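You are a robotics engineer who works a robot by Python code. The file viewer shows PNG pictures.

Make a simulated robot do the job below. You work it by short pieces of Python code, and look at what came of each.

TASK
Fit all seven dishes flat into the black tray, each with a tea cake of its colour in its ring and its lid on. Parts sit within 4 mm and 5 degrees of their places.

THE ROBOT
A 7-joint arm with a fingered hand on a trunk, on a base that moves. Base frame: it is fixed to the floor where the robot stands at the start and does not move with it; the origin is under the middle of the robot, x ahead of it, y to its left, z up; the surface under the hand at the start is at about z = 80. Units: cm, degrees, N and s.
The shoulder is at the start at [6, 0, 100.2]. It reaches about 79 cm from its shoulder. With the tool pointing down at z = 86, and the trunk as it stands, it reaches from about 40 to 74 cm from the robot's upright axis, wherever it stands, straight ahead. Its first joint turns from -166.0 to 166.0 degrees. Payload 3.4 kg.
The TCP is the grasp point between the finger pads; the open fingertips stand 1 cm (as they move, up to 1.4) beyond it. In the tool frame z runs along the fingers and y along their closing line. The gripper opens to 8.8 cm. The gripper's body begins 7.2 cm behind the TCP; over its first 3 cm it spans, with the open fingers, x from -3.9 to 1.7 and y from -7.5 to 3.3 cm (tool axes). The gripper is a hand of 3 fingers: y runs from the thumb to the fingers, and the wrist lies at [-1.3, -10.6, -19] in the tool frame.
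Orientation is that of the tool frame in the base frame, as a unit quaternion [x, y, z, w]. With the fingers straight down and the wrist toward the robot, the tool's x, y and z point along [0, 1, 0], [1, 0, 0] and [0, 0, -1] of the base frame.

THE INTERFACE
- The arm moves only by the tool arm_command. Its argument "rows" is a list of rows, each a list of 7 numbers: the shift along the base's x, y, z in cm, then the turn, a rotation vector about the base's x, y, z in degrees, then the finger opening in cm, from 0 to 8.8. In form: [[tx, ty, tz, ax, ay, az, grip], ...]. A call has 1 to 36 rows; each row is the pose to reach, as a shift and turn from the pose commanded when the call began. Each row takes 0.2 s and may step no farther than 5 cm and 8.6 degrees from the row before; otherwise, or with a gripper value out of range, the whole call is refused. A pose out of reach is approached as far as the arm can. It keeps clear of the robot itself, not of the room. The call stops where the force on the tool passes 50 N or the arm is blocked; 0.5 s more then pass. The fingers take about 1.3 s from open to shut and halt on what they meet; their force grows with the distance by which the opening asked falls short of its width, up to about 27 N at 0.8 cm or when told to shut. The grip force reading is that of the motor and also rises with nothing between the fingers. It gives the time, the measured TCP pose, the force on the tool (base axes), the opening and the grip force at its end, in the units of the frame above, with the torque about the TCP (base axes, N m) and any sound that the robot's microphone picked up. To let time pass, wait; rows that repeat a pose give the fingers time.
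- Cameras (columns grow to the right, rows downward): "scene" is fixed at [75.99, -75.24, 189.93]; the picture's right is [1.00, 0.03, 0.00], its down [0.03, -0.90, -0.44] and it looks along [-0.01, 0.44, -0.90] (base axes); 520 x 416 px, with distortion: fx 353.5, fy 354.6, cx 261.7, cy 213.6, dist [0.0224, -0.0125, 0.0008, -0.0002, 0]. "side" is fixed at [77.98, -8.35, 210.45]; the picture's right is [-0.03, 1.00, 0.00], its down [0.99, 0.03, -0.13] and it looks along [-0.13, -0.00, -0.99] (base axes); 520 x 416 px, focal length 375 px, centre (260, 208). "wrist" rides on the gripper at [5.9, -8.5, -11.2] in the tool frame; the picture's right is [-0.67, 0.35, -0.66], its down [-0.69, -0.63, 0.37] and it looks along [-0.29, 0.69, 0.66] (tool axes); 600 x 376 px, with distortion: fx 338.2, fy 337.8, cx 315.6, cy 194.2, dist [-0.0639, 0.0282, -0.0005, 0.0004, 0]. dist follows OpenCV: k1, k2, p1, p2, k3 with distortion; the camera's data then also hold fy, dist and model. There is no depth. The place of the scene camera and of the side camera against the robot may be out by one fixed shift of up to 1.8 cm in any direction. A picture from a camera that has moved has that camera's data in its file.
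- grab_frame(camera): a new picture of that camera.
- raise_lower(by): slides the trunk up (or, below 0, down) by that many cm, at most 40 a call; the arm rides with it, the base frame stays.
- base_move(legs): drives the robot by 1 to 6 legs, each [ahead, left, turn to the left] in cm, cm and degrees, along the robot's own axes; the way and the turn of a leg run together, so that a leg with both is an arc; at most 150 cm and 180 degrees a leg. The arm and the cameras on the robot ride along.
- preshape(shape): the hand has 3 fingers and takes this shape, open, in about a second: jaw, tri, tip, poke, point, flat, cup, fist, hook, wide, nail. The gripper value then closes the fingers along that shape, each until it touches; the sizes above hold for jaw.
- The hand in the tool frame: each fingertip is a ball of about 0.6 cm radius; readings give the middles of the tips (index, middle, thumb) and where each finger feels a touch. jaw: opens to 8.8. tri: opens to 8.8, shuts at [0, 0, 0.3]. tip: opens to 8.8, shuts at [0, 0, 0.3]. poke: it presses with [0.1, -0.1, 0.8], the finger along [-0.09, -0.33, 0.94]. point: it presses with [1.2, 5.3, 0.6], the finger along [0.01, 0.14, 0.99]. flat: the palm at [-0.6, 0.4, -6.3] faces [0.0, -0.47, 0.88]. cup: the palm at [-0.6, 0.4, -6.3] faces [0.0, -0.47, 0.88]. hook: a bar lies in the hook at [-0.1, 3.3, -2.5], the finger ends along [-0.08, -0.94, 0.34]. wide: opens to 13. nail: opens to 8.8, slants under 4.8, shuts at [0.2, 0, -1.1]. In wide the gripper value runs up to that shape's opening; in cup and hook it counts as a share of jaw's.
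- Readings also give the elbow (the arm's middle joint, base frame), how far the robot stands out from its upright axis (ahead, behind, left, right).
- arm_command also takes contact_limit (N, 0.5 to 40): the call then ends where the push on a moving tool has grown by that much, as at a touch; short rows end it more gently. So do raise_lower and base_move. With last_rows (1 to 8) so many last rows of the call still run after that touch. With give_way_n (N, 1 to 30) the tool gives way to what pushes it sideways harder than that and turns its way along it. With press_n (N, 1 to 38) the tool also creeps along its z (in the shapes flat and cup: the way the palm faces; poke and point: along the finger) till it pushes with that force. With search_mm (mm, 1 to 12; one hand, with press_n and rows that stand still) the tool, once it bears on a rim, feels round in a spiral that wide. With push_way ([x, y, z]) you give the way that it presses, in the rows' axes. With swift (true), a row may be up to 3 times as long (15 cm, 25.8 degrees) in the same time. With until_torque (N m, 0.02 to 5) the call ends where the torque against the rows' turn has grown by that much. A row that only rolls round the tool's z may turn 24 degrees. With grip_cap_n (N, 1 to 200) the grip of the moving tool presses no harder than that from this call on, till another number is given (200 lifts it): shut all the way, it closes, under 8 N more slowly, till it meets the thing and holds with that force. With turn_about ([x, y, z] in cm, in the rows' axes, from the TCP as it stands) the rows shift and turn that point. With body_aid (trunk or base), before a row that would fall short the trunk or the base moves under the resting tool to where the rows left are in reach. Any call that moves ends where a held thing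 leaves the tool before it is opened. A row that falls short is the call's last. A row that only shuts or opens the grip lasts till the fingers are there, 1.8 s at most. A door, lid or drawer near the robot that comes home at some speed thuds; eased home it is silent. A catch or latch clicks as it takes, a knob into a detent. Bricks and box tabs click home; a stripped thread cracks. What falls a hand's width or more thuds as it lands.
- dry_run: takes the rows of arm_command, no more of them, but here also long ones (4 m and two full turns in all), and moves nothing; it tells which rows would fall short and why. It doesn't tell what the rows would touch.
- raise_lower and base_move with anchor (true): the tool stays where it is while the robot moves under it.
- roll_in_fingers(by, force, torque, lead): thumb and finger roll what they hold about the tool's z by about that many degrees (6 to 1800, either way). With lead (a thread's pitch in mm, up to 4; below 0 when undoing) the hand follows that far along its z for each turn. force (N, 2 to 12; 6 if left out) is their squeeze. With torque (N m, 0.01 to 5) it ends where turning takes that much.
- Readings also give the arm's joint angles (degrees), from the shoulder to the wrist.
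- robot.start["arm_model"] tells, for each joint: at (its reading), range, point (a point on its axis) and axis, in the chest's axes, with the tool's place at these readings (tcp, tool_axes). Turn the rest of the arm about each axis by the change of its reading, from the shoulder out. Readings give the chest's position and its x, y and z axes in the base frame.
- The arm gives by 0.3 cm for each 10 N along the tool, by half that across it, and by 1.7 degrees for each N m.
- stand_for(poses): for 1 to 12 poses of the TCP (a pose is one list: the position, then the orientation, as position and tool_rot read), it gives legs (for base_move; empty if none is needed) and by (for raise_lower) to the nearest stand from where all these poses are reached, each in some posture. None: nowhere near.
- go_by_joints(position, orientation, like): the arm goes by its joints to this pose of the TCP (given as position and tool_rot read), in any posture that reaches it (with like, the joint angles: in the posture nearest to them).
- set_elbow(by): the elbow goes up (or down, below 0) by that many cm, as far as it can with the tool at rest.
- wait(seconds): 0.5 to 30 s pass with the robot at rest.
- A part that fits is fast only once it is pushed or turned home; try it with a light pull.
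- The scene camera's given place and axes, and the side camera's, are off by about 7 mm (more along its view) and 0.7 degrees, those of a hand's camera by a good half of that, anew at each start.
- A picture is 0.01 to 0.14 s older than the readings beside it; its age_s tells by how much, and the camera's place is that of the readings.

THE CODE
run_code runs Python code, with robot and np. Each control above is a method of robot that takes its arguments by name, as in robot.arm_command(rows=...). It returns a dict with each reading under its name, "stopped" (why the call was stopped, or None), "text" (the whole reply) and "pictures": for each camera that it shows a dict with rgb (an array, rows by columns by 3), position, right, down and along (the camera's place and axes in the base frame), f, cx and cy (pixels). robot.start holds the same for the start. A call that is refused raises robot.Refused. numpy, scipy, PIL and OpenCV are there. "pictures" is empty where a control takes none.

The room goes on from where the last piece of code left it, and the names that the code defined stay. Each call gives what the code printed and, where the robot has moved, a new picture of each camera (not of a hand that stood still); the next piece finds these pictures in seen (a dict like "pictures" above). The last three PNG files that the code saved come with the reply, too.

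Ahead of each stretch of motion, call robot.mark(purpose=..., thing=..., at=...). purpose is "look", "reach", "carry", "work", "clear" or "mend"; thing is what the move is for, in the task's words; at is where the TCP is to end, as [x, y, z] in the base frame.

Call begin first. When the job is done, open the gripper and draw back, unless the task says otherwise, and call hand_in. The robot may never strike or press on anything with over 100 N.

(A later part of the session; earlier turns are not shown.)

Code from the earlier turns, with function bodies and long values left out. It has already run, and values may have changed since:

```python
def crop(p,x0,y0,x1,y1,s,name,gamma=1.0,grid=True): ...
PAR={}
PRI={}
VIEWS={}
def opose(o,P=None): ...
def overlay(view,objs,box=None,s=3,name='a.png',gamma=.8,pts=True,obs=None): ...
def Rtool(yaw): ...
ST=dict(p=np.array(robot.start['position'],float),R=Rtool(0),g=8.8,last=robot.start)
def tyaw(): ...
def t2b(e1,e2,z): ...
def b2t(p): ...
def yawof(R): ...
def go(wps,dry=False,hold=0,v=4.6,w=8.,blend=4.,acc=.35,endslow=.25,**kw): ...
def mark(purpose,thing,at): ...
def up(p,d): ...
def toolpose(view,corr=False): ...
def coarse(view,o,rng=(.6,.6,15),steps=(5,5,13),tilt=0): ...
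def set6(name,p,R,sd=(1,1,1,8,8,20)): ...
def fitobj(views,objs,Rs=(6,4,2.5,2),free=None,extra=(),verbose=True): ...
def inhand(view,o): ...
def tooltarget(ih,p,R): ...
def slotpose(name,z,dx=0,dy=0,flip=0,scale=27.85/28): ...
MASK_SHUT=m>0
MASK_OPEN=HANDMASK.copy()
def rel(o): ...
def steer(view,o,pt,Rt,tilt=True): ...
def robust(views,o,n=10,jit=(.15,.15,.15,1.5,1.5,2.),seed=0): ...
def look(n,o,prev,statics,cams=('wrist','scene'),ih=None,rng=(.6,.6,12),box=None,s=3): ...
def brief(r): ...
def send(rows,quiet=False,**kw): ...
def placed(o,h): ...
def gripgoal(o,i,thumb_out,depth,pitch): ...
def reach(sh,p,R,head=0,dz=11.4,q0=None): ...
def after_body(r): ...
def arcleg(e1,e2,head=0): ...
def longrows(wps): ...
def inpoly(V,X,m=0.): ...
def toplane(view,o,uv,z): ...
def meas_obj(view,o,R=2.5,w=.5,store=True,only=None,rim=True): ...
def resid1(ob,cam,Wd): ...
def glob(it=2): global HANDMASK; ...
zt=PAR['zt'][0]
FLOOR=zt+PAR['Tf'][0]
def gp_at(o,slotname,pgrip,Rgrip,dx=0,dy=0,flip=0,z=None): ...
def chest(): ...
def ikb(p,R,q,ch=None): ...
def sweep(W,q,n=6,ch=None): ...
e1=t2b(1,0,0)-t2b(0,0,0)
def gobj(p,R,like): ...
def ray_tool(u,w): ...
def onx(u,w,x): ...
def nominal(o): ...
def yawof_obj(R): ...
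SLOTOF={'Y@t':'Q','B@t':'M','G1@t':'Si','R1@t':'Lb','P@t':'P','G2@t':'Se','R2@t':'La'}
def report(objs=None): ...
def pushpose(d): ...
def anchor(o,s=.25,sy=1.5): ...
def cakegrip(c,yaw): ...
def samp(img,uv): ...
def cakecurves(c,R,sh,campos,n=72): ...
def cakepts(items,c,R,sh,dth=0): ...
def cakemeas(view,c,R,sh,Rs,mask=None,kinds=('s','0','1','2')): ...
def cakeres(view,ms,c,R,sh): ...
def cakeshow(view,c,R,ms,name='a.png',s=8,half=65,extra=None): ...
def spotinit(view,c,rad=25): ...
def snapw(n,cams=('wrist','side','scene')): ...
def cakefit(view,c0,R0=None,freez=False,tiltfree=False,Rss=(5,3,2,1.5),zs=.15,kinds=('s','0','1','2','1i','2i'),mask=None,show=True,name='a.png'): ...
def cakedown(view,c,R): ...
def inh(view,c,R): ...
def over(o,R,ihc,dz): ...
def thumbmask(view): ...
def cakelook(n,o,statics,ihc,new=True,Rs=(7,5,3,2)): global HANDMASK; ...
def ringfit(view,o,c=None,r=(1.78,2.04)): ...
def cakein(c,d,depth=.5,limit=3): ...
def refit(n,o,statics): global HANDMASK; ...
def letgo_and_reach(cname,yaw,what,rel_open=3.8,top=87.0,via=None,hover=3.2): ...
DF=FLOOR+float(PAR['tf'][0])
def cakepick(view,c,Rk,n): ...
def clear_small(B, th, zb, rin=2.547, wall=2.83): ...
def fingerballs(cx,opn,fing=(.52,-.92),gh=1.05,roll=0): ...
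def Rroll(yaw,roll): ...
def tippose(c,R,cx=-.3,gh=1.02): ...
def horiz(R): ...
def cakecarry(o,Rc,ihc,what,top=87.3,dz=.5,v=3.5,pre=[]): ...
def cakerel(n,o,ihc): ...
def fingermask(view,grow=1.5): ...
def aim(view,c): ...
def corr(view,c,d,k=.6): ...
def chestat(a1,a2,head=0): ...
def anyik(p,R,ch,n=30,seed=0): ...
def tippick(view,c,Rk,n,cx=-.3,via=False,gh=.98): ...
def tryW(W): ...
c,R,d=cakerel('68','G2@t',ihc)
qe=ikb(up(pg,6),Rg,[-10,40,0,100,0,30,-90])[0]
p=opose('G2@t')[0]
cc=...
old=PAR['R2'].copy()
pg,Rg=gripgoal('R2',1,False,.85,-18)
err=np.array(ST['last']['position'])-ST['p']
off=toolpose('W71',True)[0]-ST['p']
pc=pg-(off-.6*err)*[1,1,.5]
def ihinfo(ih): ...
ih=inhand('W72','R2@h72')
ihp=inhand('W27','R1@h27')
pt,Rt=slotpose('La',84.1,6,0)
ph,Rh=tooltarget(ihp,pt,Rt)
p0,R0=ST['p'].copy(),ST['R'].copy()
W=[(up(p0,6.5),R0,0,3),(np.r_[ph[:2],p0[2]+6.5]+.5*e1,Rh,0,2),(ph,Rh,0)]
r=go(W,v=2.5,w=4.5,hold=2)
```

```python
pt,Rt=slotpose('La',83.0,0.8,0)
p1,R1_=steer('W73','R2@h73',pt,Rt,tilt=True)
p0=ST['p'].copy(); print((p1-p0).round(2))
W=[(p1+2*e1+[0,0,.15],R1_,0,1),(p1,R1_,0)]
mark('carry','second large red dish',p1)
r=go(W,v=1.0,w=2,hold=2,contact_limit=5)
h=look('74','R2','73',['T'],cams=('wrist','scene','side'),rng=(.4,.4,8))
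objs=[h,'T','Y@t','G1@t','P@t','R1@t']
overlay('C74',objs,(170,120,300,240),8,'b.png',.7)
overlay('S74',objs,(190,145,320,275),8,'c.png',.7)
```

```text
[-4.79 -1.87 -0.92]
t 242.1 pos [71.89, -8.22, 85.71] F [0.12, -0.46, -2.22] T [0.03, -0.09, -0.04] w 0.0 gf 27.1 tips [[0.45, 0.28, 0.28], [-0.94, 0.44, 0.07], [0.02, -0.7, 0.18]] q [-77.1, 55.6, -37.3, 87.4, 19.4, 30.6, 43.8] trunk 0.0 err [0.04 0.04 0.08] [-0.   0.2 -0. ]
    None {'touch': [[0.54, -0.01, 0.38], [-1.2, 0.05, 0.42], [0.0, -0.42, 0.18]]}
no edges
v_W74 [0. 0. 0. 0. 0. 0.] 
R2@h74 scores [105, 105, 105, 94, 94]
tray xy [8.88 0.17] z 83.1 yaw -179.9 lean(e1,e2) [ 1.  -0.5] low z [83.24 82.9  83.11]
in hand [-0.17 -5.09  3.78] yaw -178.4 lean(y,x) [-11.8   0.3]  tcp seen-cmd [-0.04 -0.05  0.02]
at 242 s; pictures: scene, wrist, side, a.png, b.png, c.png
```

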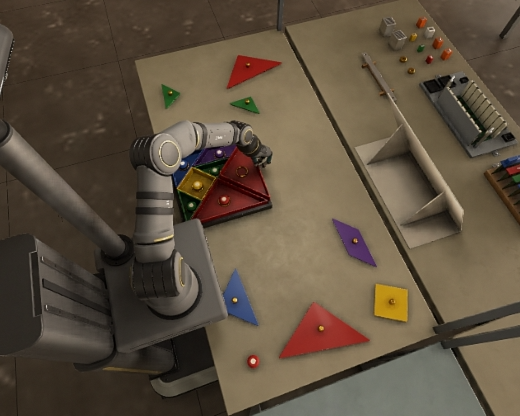

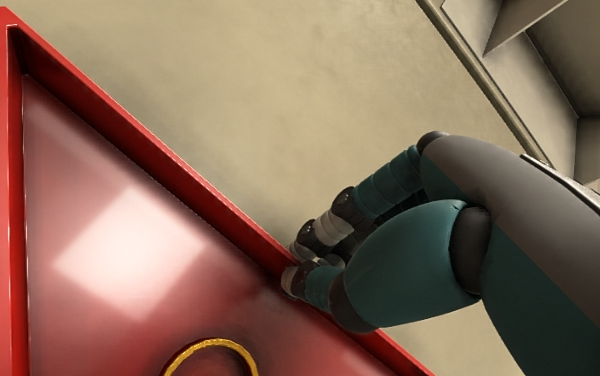

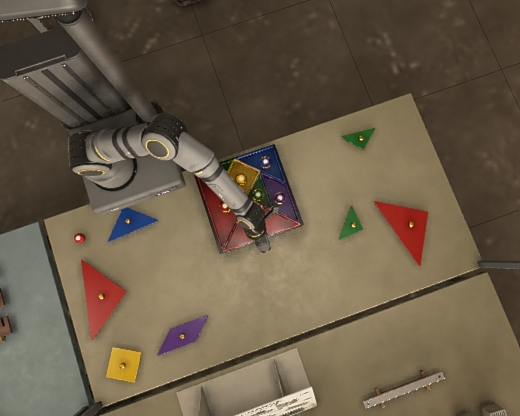

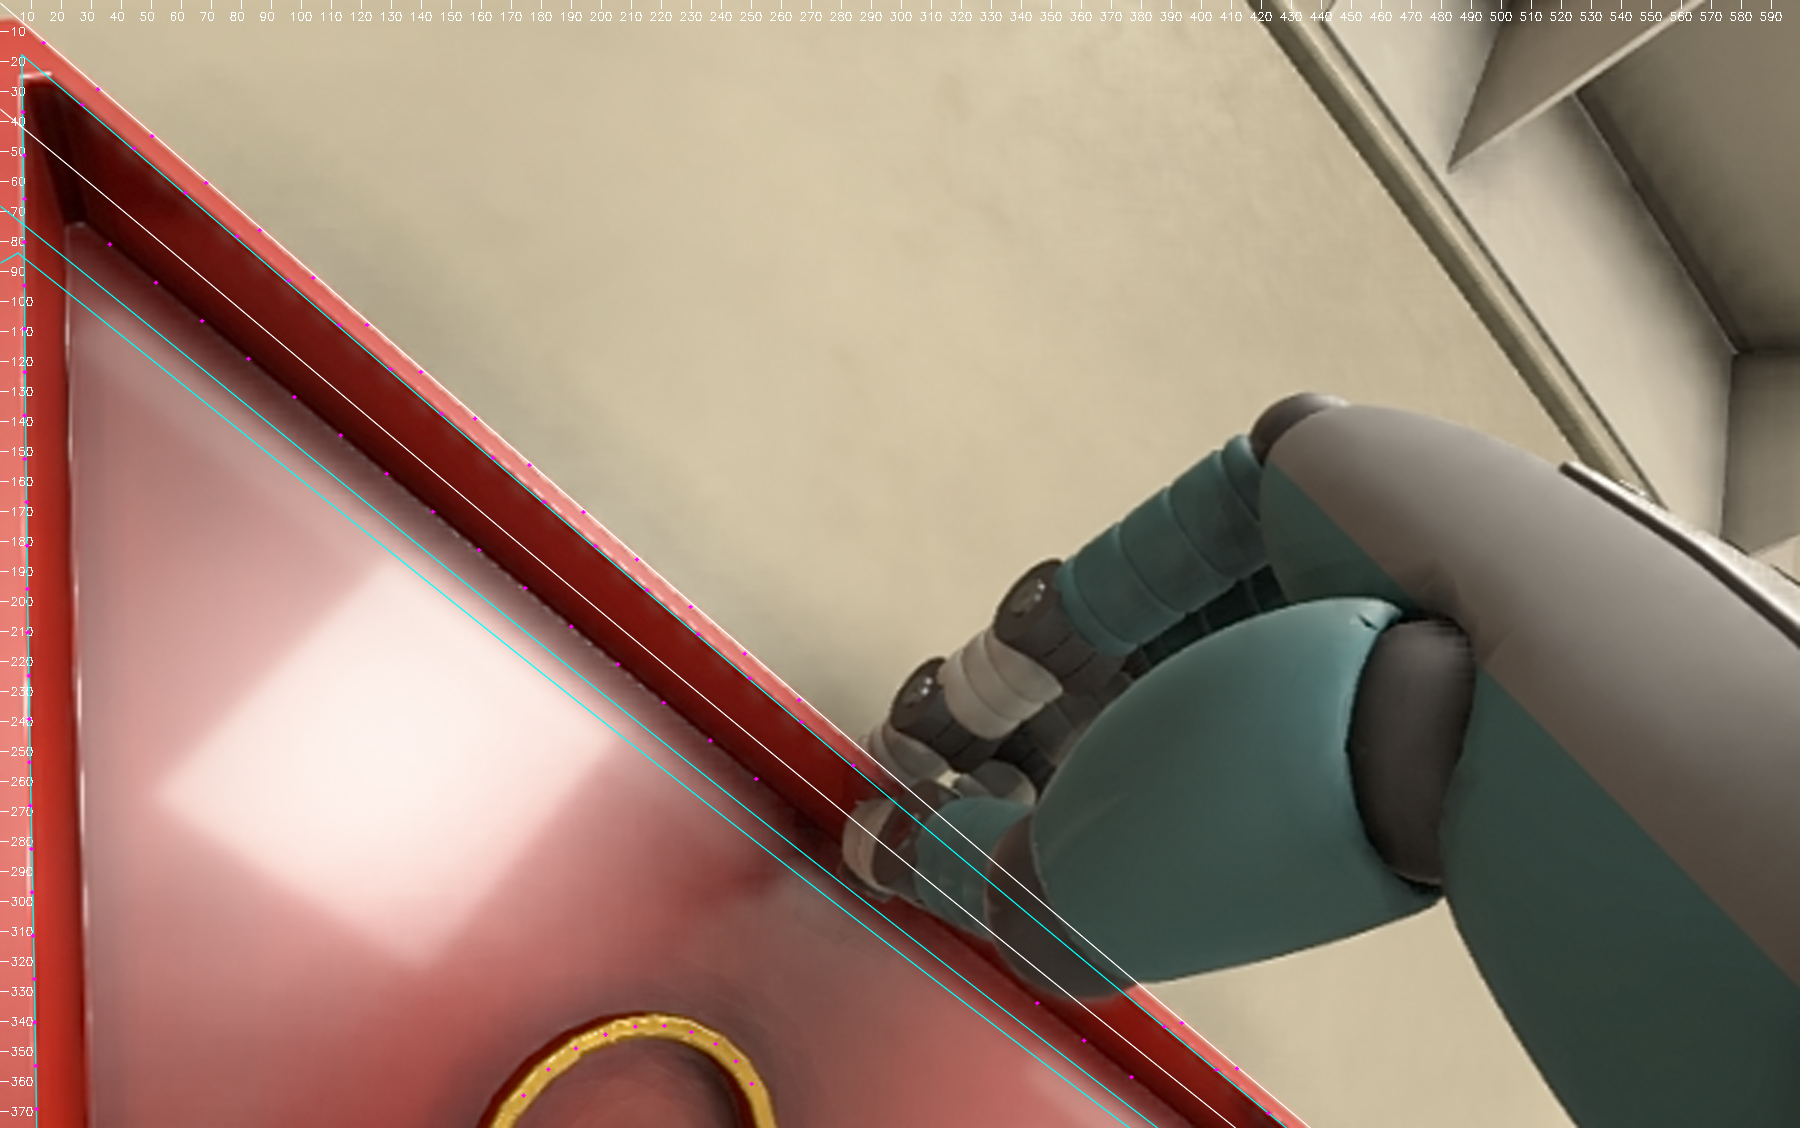

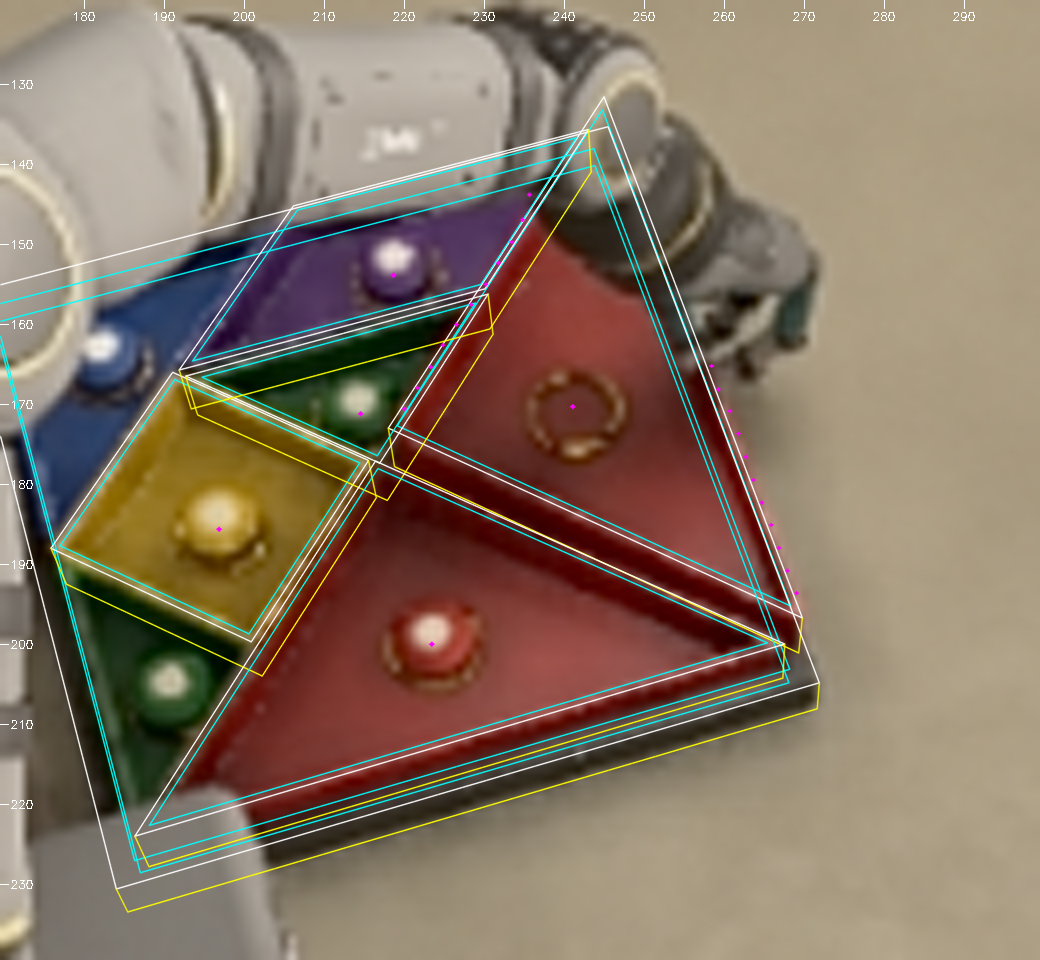

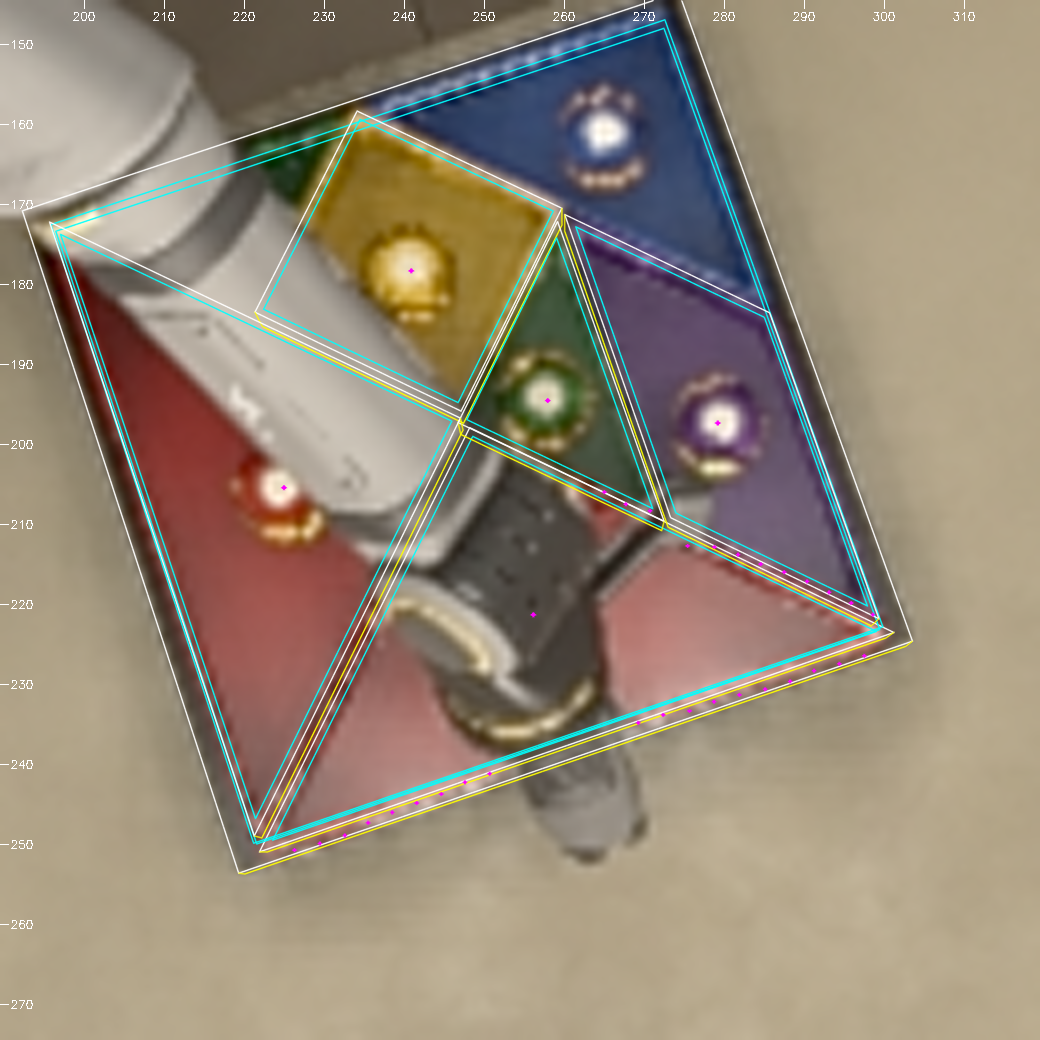

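```python
pt,Rt=slotpose('La',82.95,-0.1,.03)
p1,R1_=steer('W74','R2@h74',pt,Rt,tilt=True)
p0=ST['p'].copy(); print((p1-p0).round(2))
p2=up(p1,FLOOR-82.95-.35)
mark('carry','second large red dish',p2)
r=go([(p1,R1_,0,.1),(p2,R1_,0)],v=.4,w=2,contact_limit=5)
h=look('75','R2','74',['T'],cams=('wrist','scene','side'),rng=(.4,.4,4))
objs=[h,'T','Y@t','G1@t','P@t','R1@t']
overlay('C75',objs,(170,120,300,240),8,'b.png',.7)
crop(VIEWS['C75'],170,120,300,240,8,'c.png',.7)
```

```text
[-0.76 -0.43 -0.05]
t 244.8 pos [71.13, -8.48, 83.93] F [-0.5, 0.1, -0.3] T [0.0, -0.09, -0.04] w 0.0 gf 27.2 tips [[0.45, 0.28, 0.28], [-0.9, 0.43, 0.32], [0.02, -0.7, 0.18]] q [-78.8, 57.6, -37.4, 88.7, 19.4, 27.9, 45.8] trunk 0.0 err [0.05 0.21 0.  ] [0.  0.1 0.2]
    stopped in row 10: the force on the tool changed by as much as was asked; the commanded pose now lies on the row's line, as far along as the tool got {'touch': [[0.48, 0.0, 0.42], [-0.97, 0.0, 0.29], [0.01, -0.42, 0.11]]}
n 19 median|r| 0.047 rms 0.195
v_W75 [-0.02  0.05 -0.07 -0.01  0.01  0.04] 
R2@h75 scores [117, 110, 110, 110, 110]
tray xy [ 8.15 -0.01] z 81.36 yaw -179.4 lean(e1,e2) [ 0.9 -0. ] low z [81.48 81.26 81.28]
in hand [-0.16 -5.14  3.69] yaw -178.1 lean(y,x) [-10.9   0.3]  tcp seen-cmd [ 0.09 -0.04 -0.02]
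at 245 s; pictures: scene, wrist, side, a.png, b.png, c.png
```

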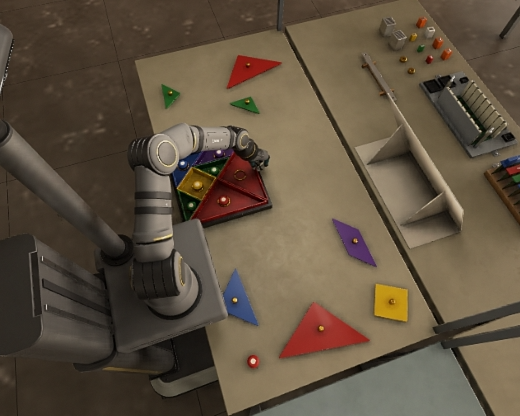

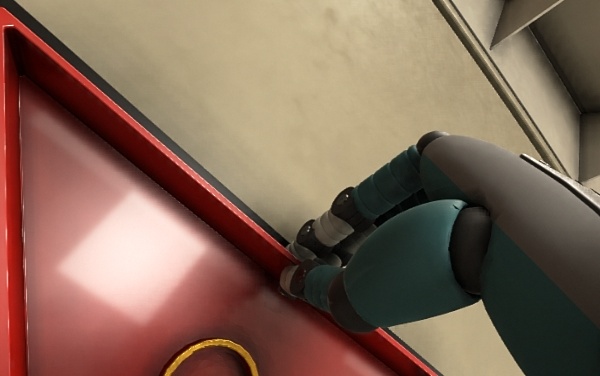

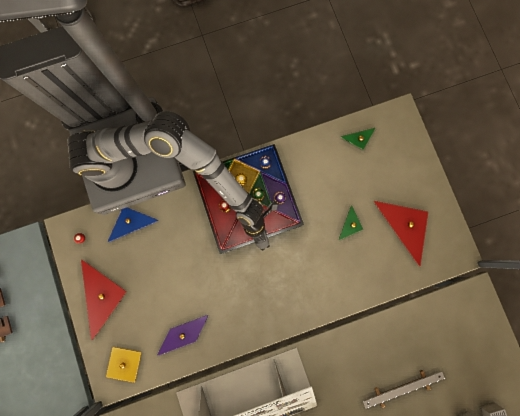

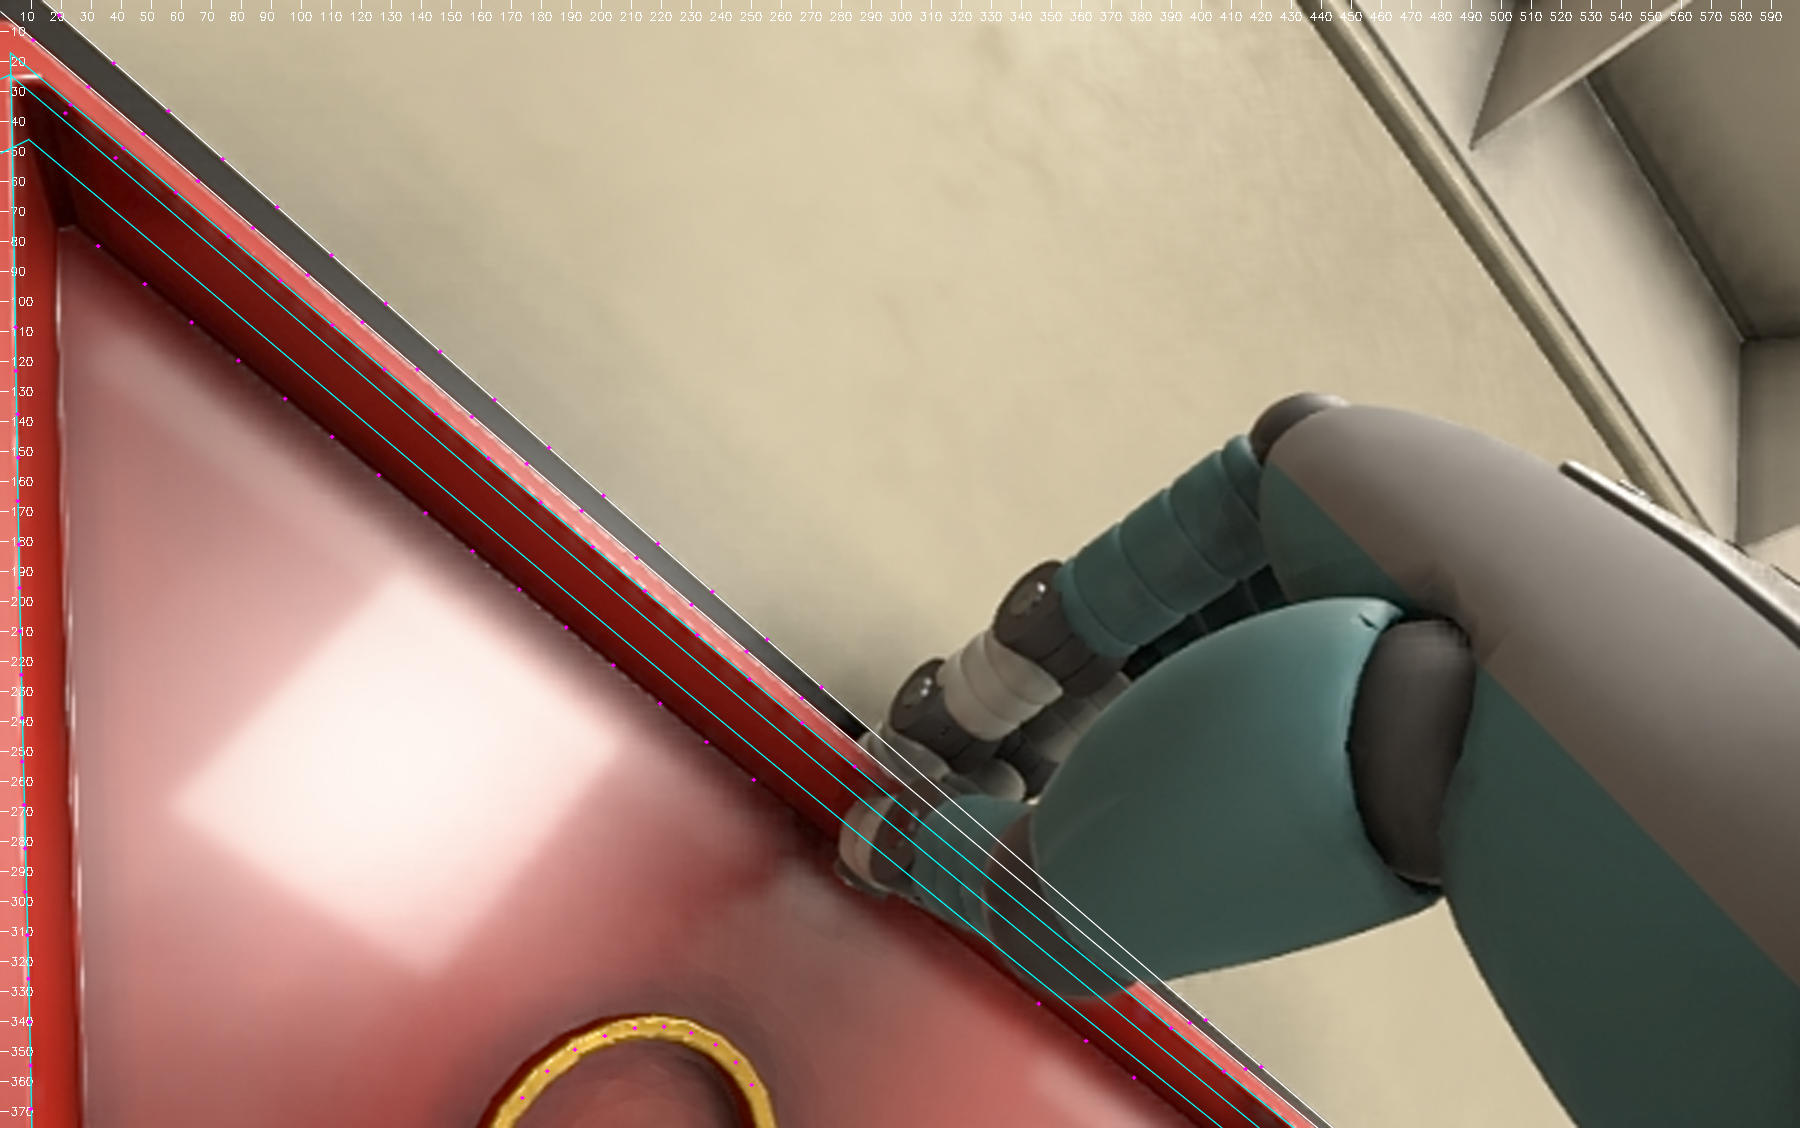

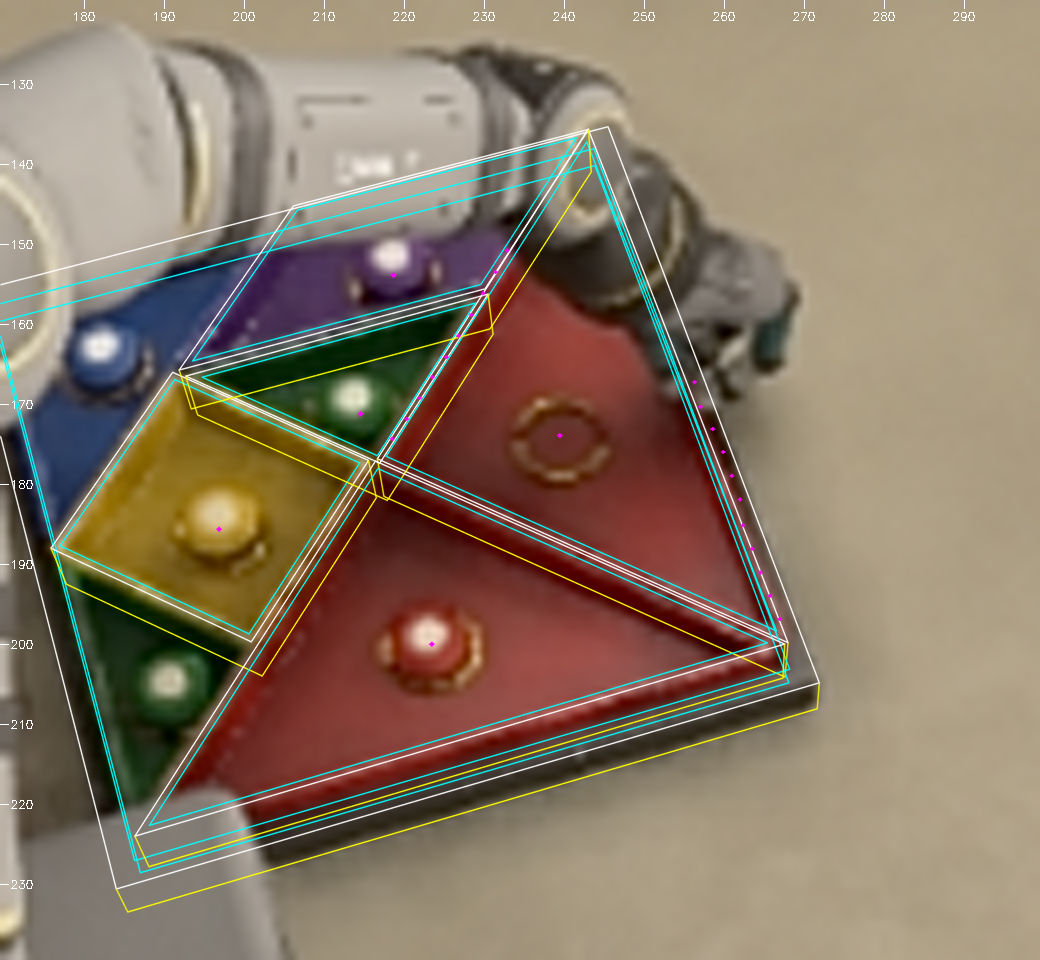

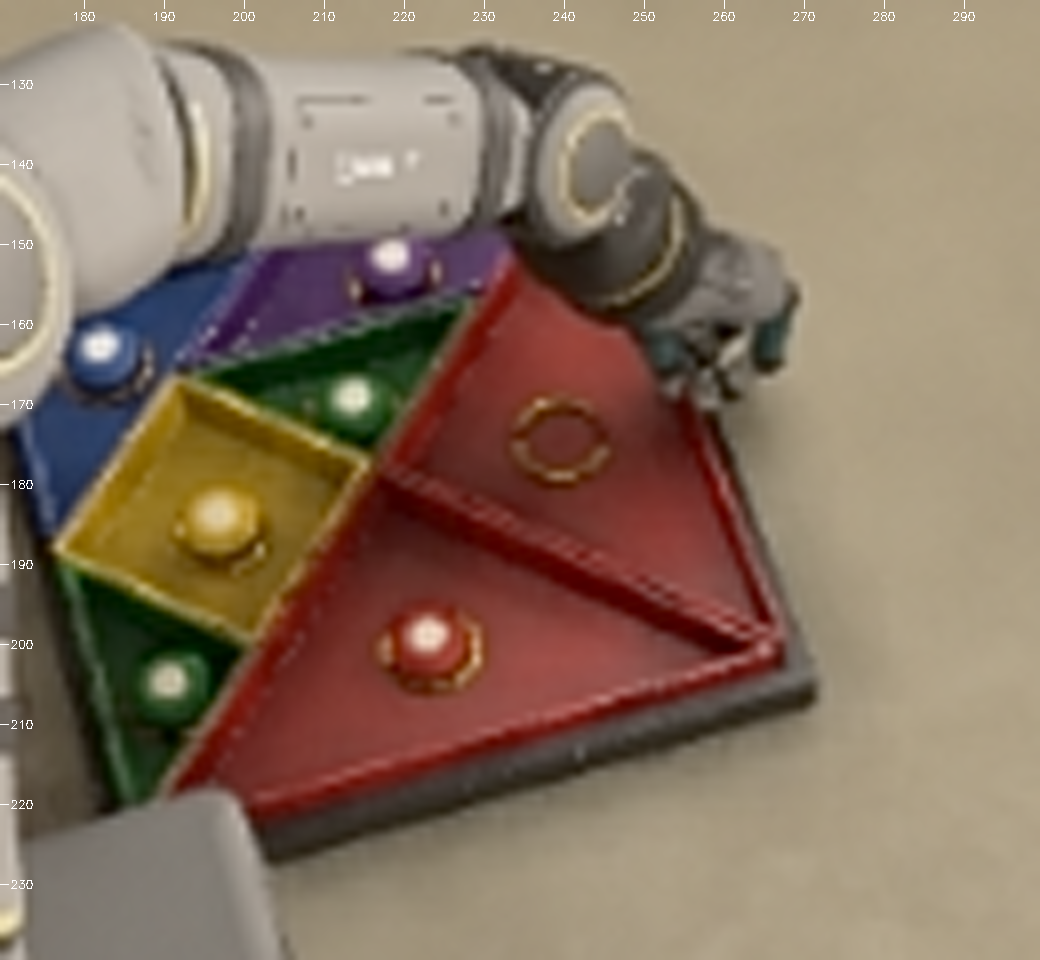

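```python
placed('R2','R2@h75'); anchor('R2@t')
p0,R0=ST['p'].copy(),ST['R'].copy()
pk,Rk=cakegrip('cR2',15)
Rc=Rroll(25,0); pin=np.r_[opose('R2@t')[0][:2],83.]
W=[(up(p0,2.2),R0,1.1,.5),(up(p0,4.5),R0,2.,2),(t2b(6,-40,88),Rk,5.,10),(np.r_[pk[:2],87.0],Rk,5.0,2.0),(up(pk,3.2),Rk,5.0)]
t=robot.dry_run(rows=longrows([w[:3] for w in W]+[(pk,Rk,5.),(up(pk,6),Rk,5.),(t2b(6,-40,87.3),Rk,5.),(up(pin,4),Rc,5.),(pin,Rc,5.)]))['text']; print(t.split('\n')[0])
assert 'every row' in t
mark('clear','second large red dish',up(p0,4.5))
r=send([[0,0,0,0,0,0,1.1]])
mark('reach','second red tea cake',pk)
r=go(W,v=4.4,hold=1)
HANDMASK=MASK_OPEN
snapw('76'); c,R=cakefit('W76',spotinit('W76',np.r_[PAR['cR2'],zt]),mask=thumbmask('W76')); print(c[:2]-PAR['cR2'])
objs=list(SLOTOF)+['T']
overlay('C76',objs,(160,125,290,245),8,'b.png',.7)
overlay('S76',objs,(185,135,315,265),8,'c.png',.7)
```

```text
would fall short: row 3, 4, 5, 6, 7, 8, 9 (row 3: joint 4 at its end (1 is at the shoulder); short by 15.3 cm and 8.0 degrees; another posture of the arm reaches the last pose; with body_aid the robot looks for a place from which the rows are in reach)
Traceback (most recent call last):
  File "code121", line 8, in <module>
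    assert 'every row' in t
           ^^^^^^^^^^^^^^^^
AssertionError
at 245 s; pictures: scene, wrist, side
```

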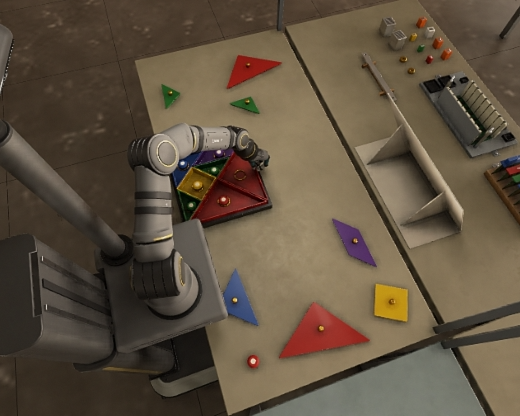

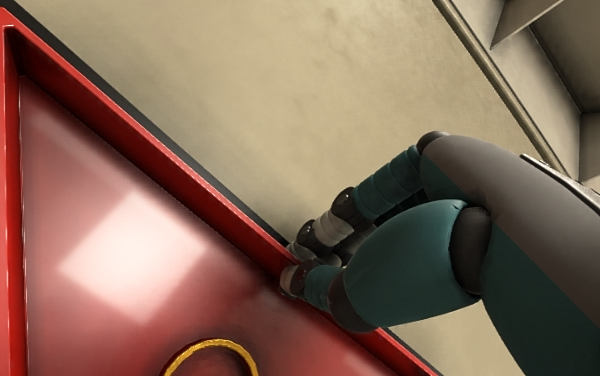

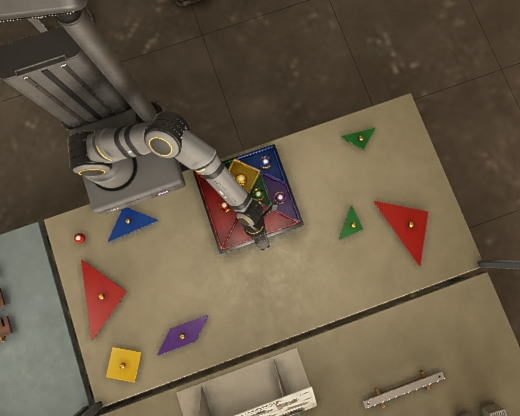

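```python
pk,Rk=cakegrip('cR2',22)
arc=[(t2b(17,-33,87.5),Rroll(15,0),5.,12),(t2b(11,-52,87.2),Rk,5.,10)]
W=[(up(p0,2.2),R0,1.1,.5),(up(p0,4),R0,2.,2)]+arc+[(np.r_[pk[:2],87.0],Rk,5.0,2.0),(up(pk,3.2),Rk,5.0)]
t=robot.dry_run(rows=longrows([w[:3] for w in W]+[(pk,Rk,5.),(up(pk,6),Rk,5.)]+[a[:3] for a in arc[::-1]]+[(up(pin,4),Rc,5.),(pin,Rc,5.)]))['text']; print(t.split('\n')[0])
go(W,dry=True,v=4.4)
assert 'every row' in t
mark('clear','second large red dish',up(p0,4.5))
r=send([[0,0,0,0,0,0,1.1]])
mark('reach','second red tea cake',pk)
r=go(W,v=4.4,hold=1)
HANDMASK=MASK_OPEN
snapw('76'); c,R=cakefit('W76',spotinit('W76',np.r_[PAR['cR2'],zt]),mask=thumbmask('W76')); print(c[:2]-PAR['cR2'])
objs=list(SLOTOF)+['T']
overlay('C76',objs,(160,125,290,245),8,'b.png',.7)
overlay('S76',objs,(185,135,315,265),8,'c.png',.7)
```

```text
every row is in reach
20 every row is in reach
t 246.3 pos [71.13, -8.53, 83.9] F [-0.21, 0.24, 0.58] T [0.03, 0.0, 0.03] w 1.05 gf 0.1 tips [[0.56, 1.22, 0.31], [-0.89, 1.06, 0.33], [0.07, -1.35, 0.31]] q [-78.9, 57.7, -37.4, 88.8, 19.3, 27.8, 45.9] trunk 0.0 err [ 0.05  0.16 -0.03] [-0.  -0.   0.1]
t 251.0 pos [73.84, -70.65, 84.44] F [0.1, -0.3, -0.4] T [0.01, -0.01, -0.02] w 4.97 gf 0.0 tips [[0.54, 3.16, 0.29], [-0.98, 3.11, 0.38], [0.05, -3.1, 0.31]] q [49.8, 34.0, -28.7, 134.3, -105.3, -55.0, 16.5] trunk 0.0 err [-0.09 -0.08 -0.09] [-0.1  0.  -0.1]
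cake [ 73.69 -70.86  80.08] lean [0. 0.] n 199 med 0.2 in tool [-0.02 -0.21  4.3 ]
[-0.32067788 -0.19434771]
at 251 s; pictures: scene, wrist, side, a.png, b.png, c.png
```

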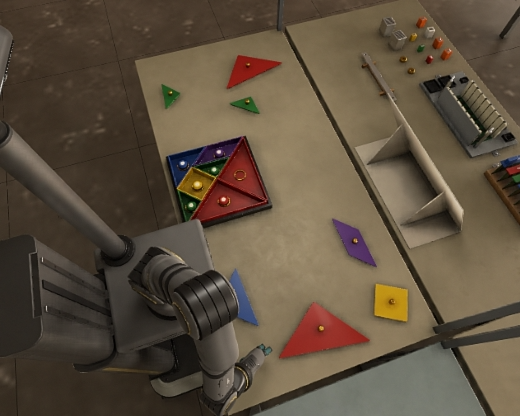

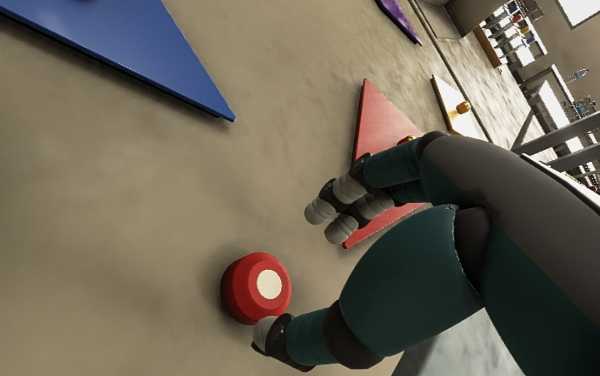

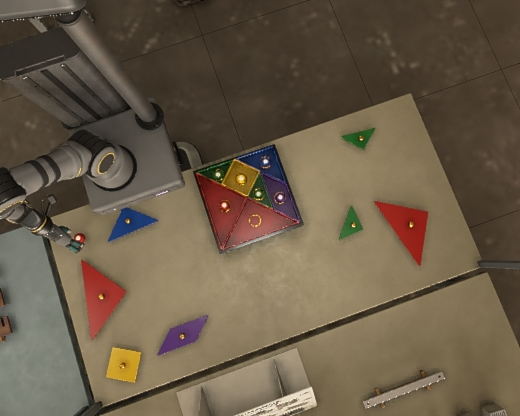

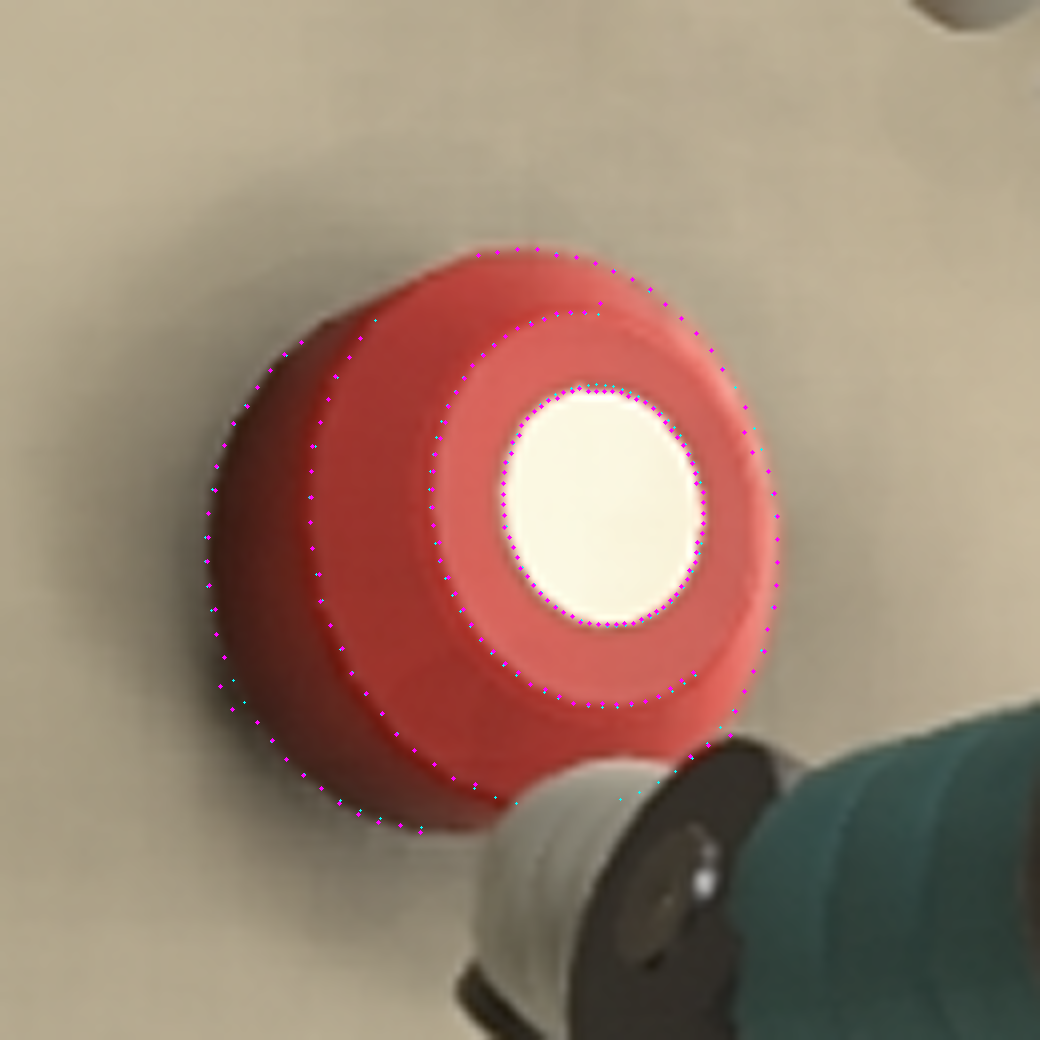

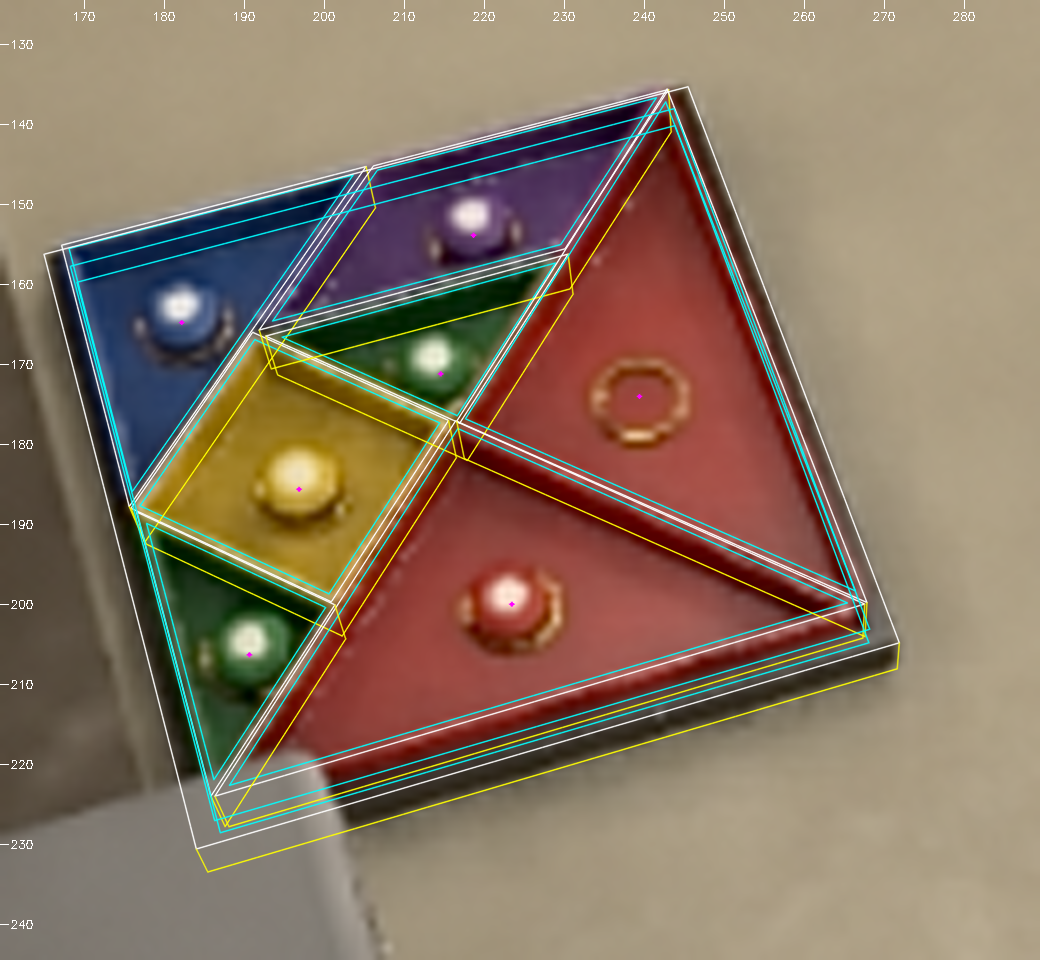

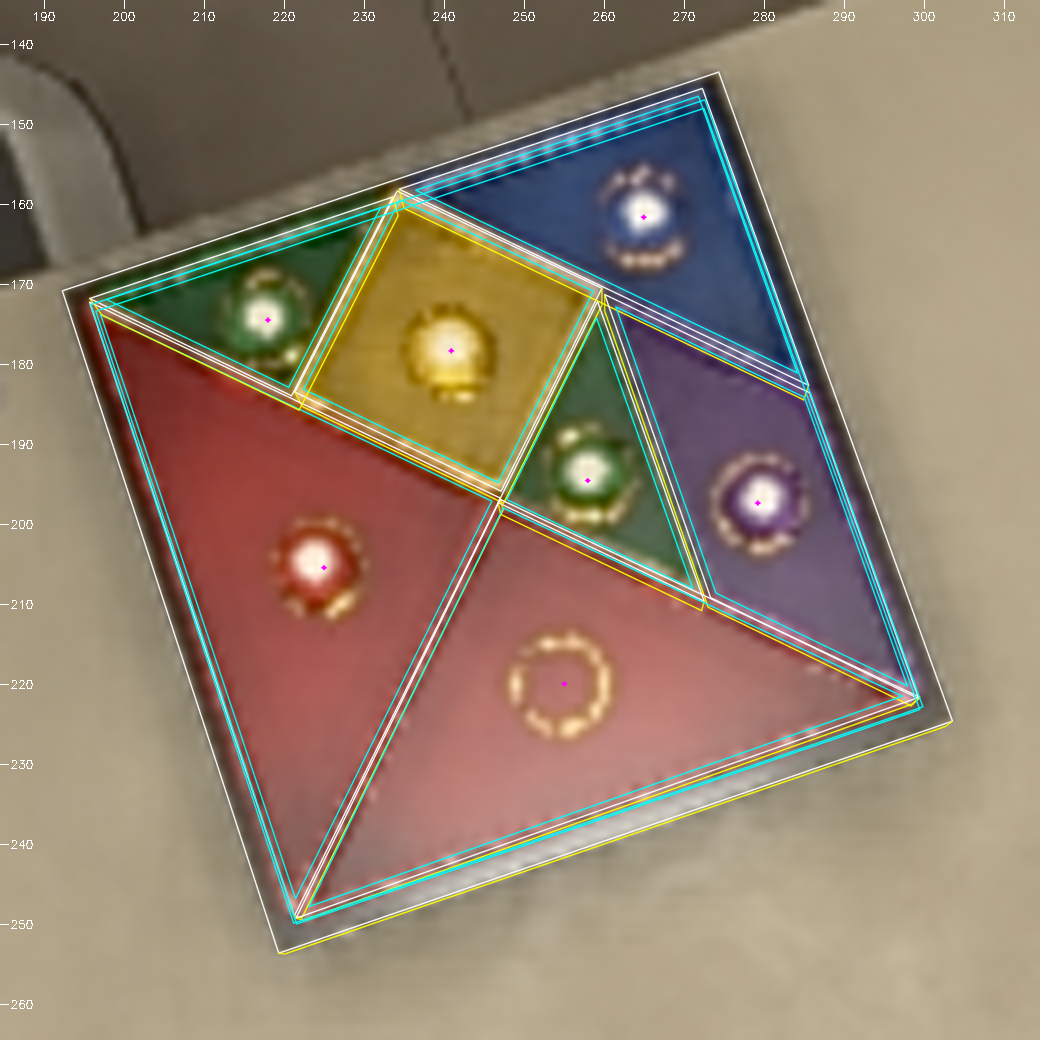

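```python
ihc=tippick('W76',c,Rk,'77',cx=-.15,gh=1.0)
AIM=np.array([-.06,.12])
pre=[(a[0],a[1],2.,a[3]) for a in arc[::-1]]
r=cakecarry('R2@t',Rc,ihc,'second red tea cake',v=4,top=87.2,pre=pre)
snapw('78',('wrist',)); refit('78','R2@t',['P@t','G1@t','T']); c,R,d=cakerel('78','R2@t',ihc); print(d-aim('W78',c))
overlay('W78',['R2@t','P@t','G1@t','T'],None,2,'b.png',.7)
```

```text
t 253.3 pos [73.63, -70.76, 81.29] F [-1.0, -0.2, -0.3] T [0.01, -0.01, -0.02] w 4.97 gf 0.0 tips [[0.54, 3.16, 0.29], [-0.98, 3.11, 0.38], [-0.1, -3.15, 0.23]] q [52.6, 41.4, -25.9, 132.0, -99.9, -54.7, 10.3] trunk 0.0 err [ 0.1  -0.07 -0.19] [-0.1  0.  -0.1]
t 254.6 pos [73.46, -70.68, 81.39] F [0.09, -0.04, 0.11] T [-0.01, 0.03, 0.0] w 2.74 gf 5.7 tips [[0.55, 1.86, 0.36], [-0.97, 1.94, 0.41], [0.0, -2.09, 0.26]] q [52.6, 41.4, -25.9, 132.1, -99.8, -54.7, 10.1] trunk 0.0 err [-0.07  0.01 -0.09] [-0.1  0.  -0.1]
    None {'touch': [[0.38, 1.53, 0.32], [-0.94, 1.52, 0.38], [-0.15, -1.71, 0.25]]}
z cam 81.23 read 81.39 cmd 81.48
cake [ 73.83 -70.93  79.94] lean [ 0.9 -1.6] n 144 med 0.21 in tool [-0.3   0.19  1.29]
every row is in reach
t 260.1 pos [65.54, -10.6, 84.05] F [-0.14, -0.15, -0.16] T [0.01, 0.03, 0.0] w 2.66 gf 6.1 tips [[0.59, 1.75, 0.25], [-0.91, 1.9, 0.31], [0.05, -2.16, 0.34]] q [-86.3, 46.6, -31.9, 112.1, 46.0, -3.1, -2.4] trunk 0.0 err [-0.02  0.1  -0.03] [-0.  -0.1  0.1]
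    None {'touch': [[0.38, 1.44, 0.3], [-0.78, 1.51, 0.29], [-0.11, -1.72, 0.26]]}
n 322 median|r| 0.081 rms 0.161
R2@t off [-0.08 -0.16] |0.18| yaw 0.5
P@t off [ 0.06 -0.01] |0.06| yaw 0.5
G1@t off [-0.03 -0.18] |0.18| yaw 0.0
v [ 0.07  0.01  0.13  0.03 -0.07  0.08]
cake [ 66.08 -10.92  82.63] lean [-1.1 -0.6] n 128 med 0.17 in tool [-0.42  0.17  1.29]
cake - ring: base [0.32 0.06] tool xy [-0.19  0.26] above ring top 0.34
[0.19075411 0.04478852]
at 260 s; pictures: scene, wrist, side, c.png, a.png, b.png
```

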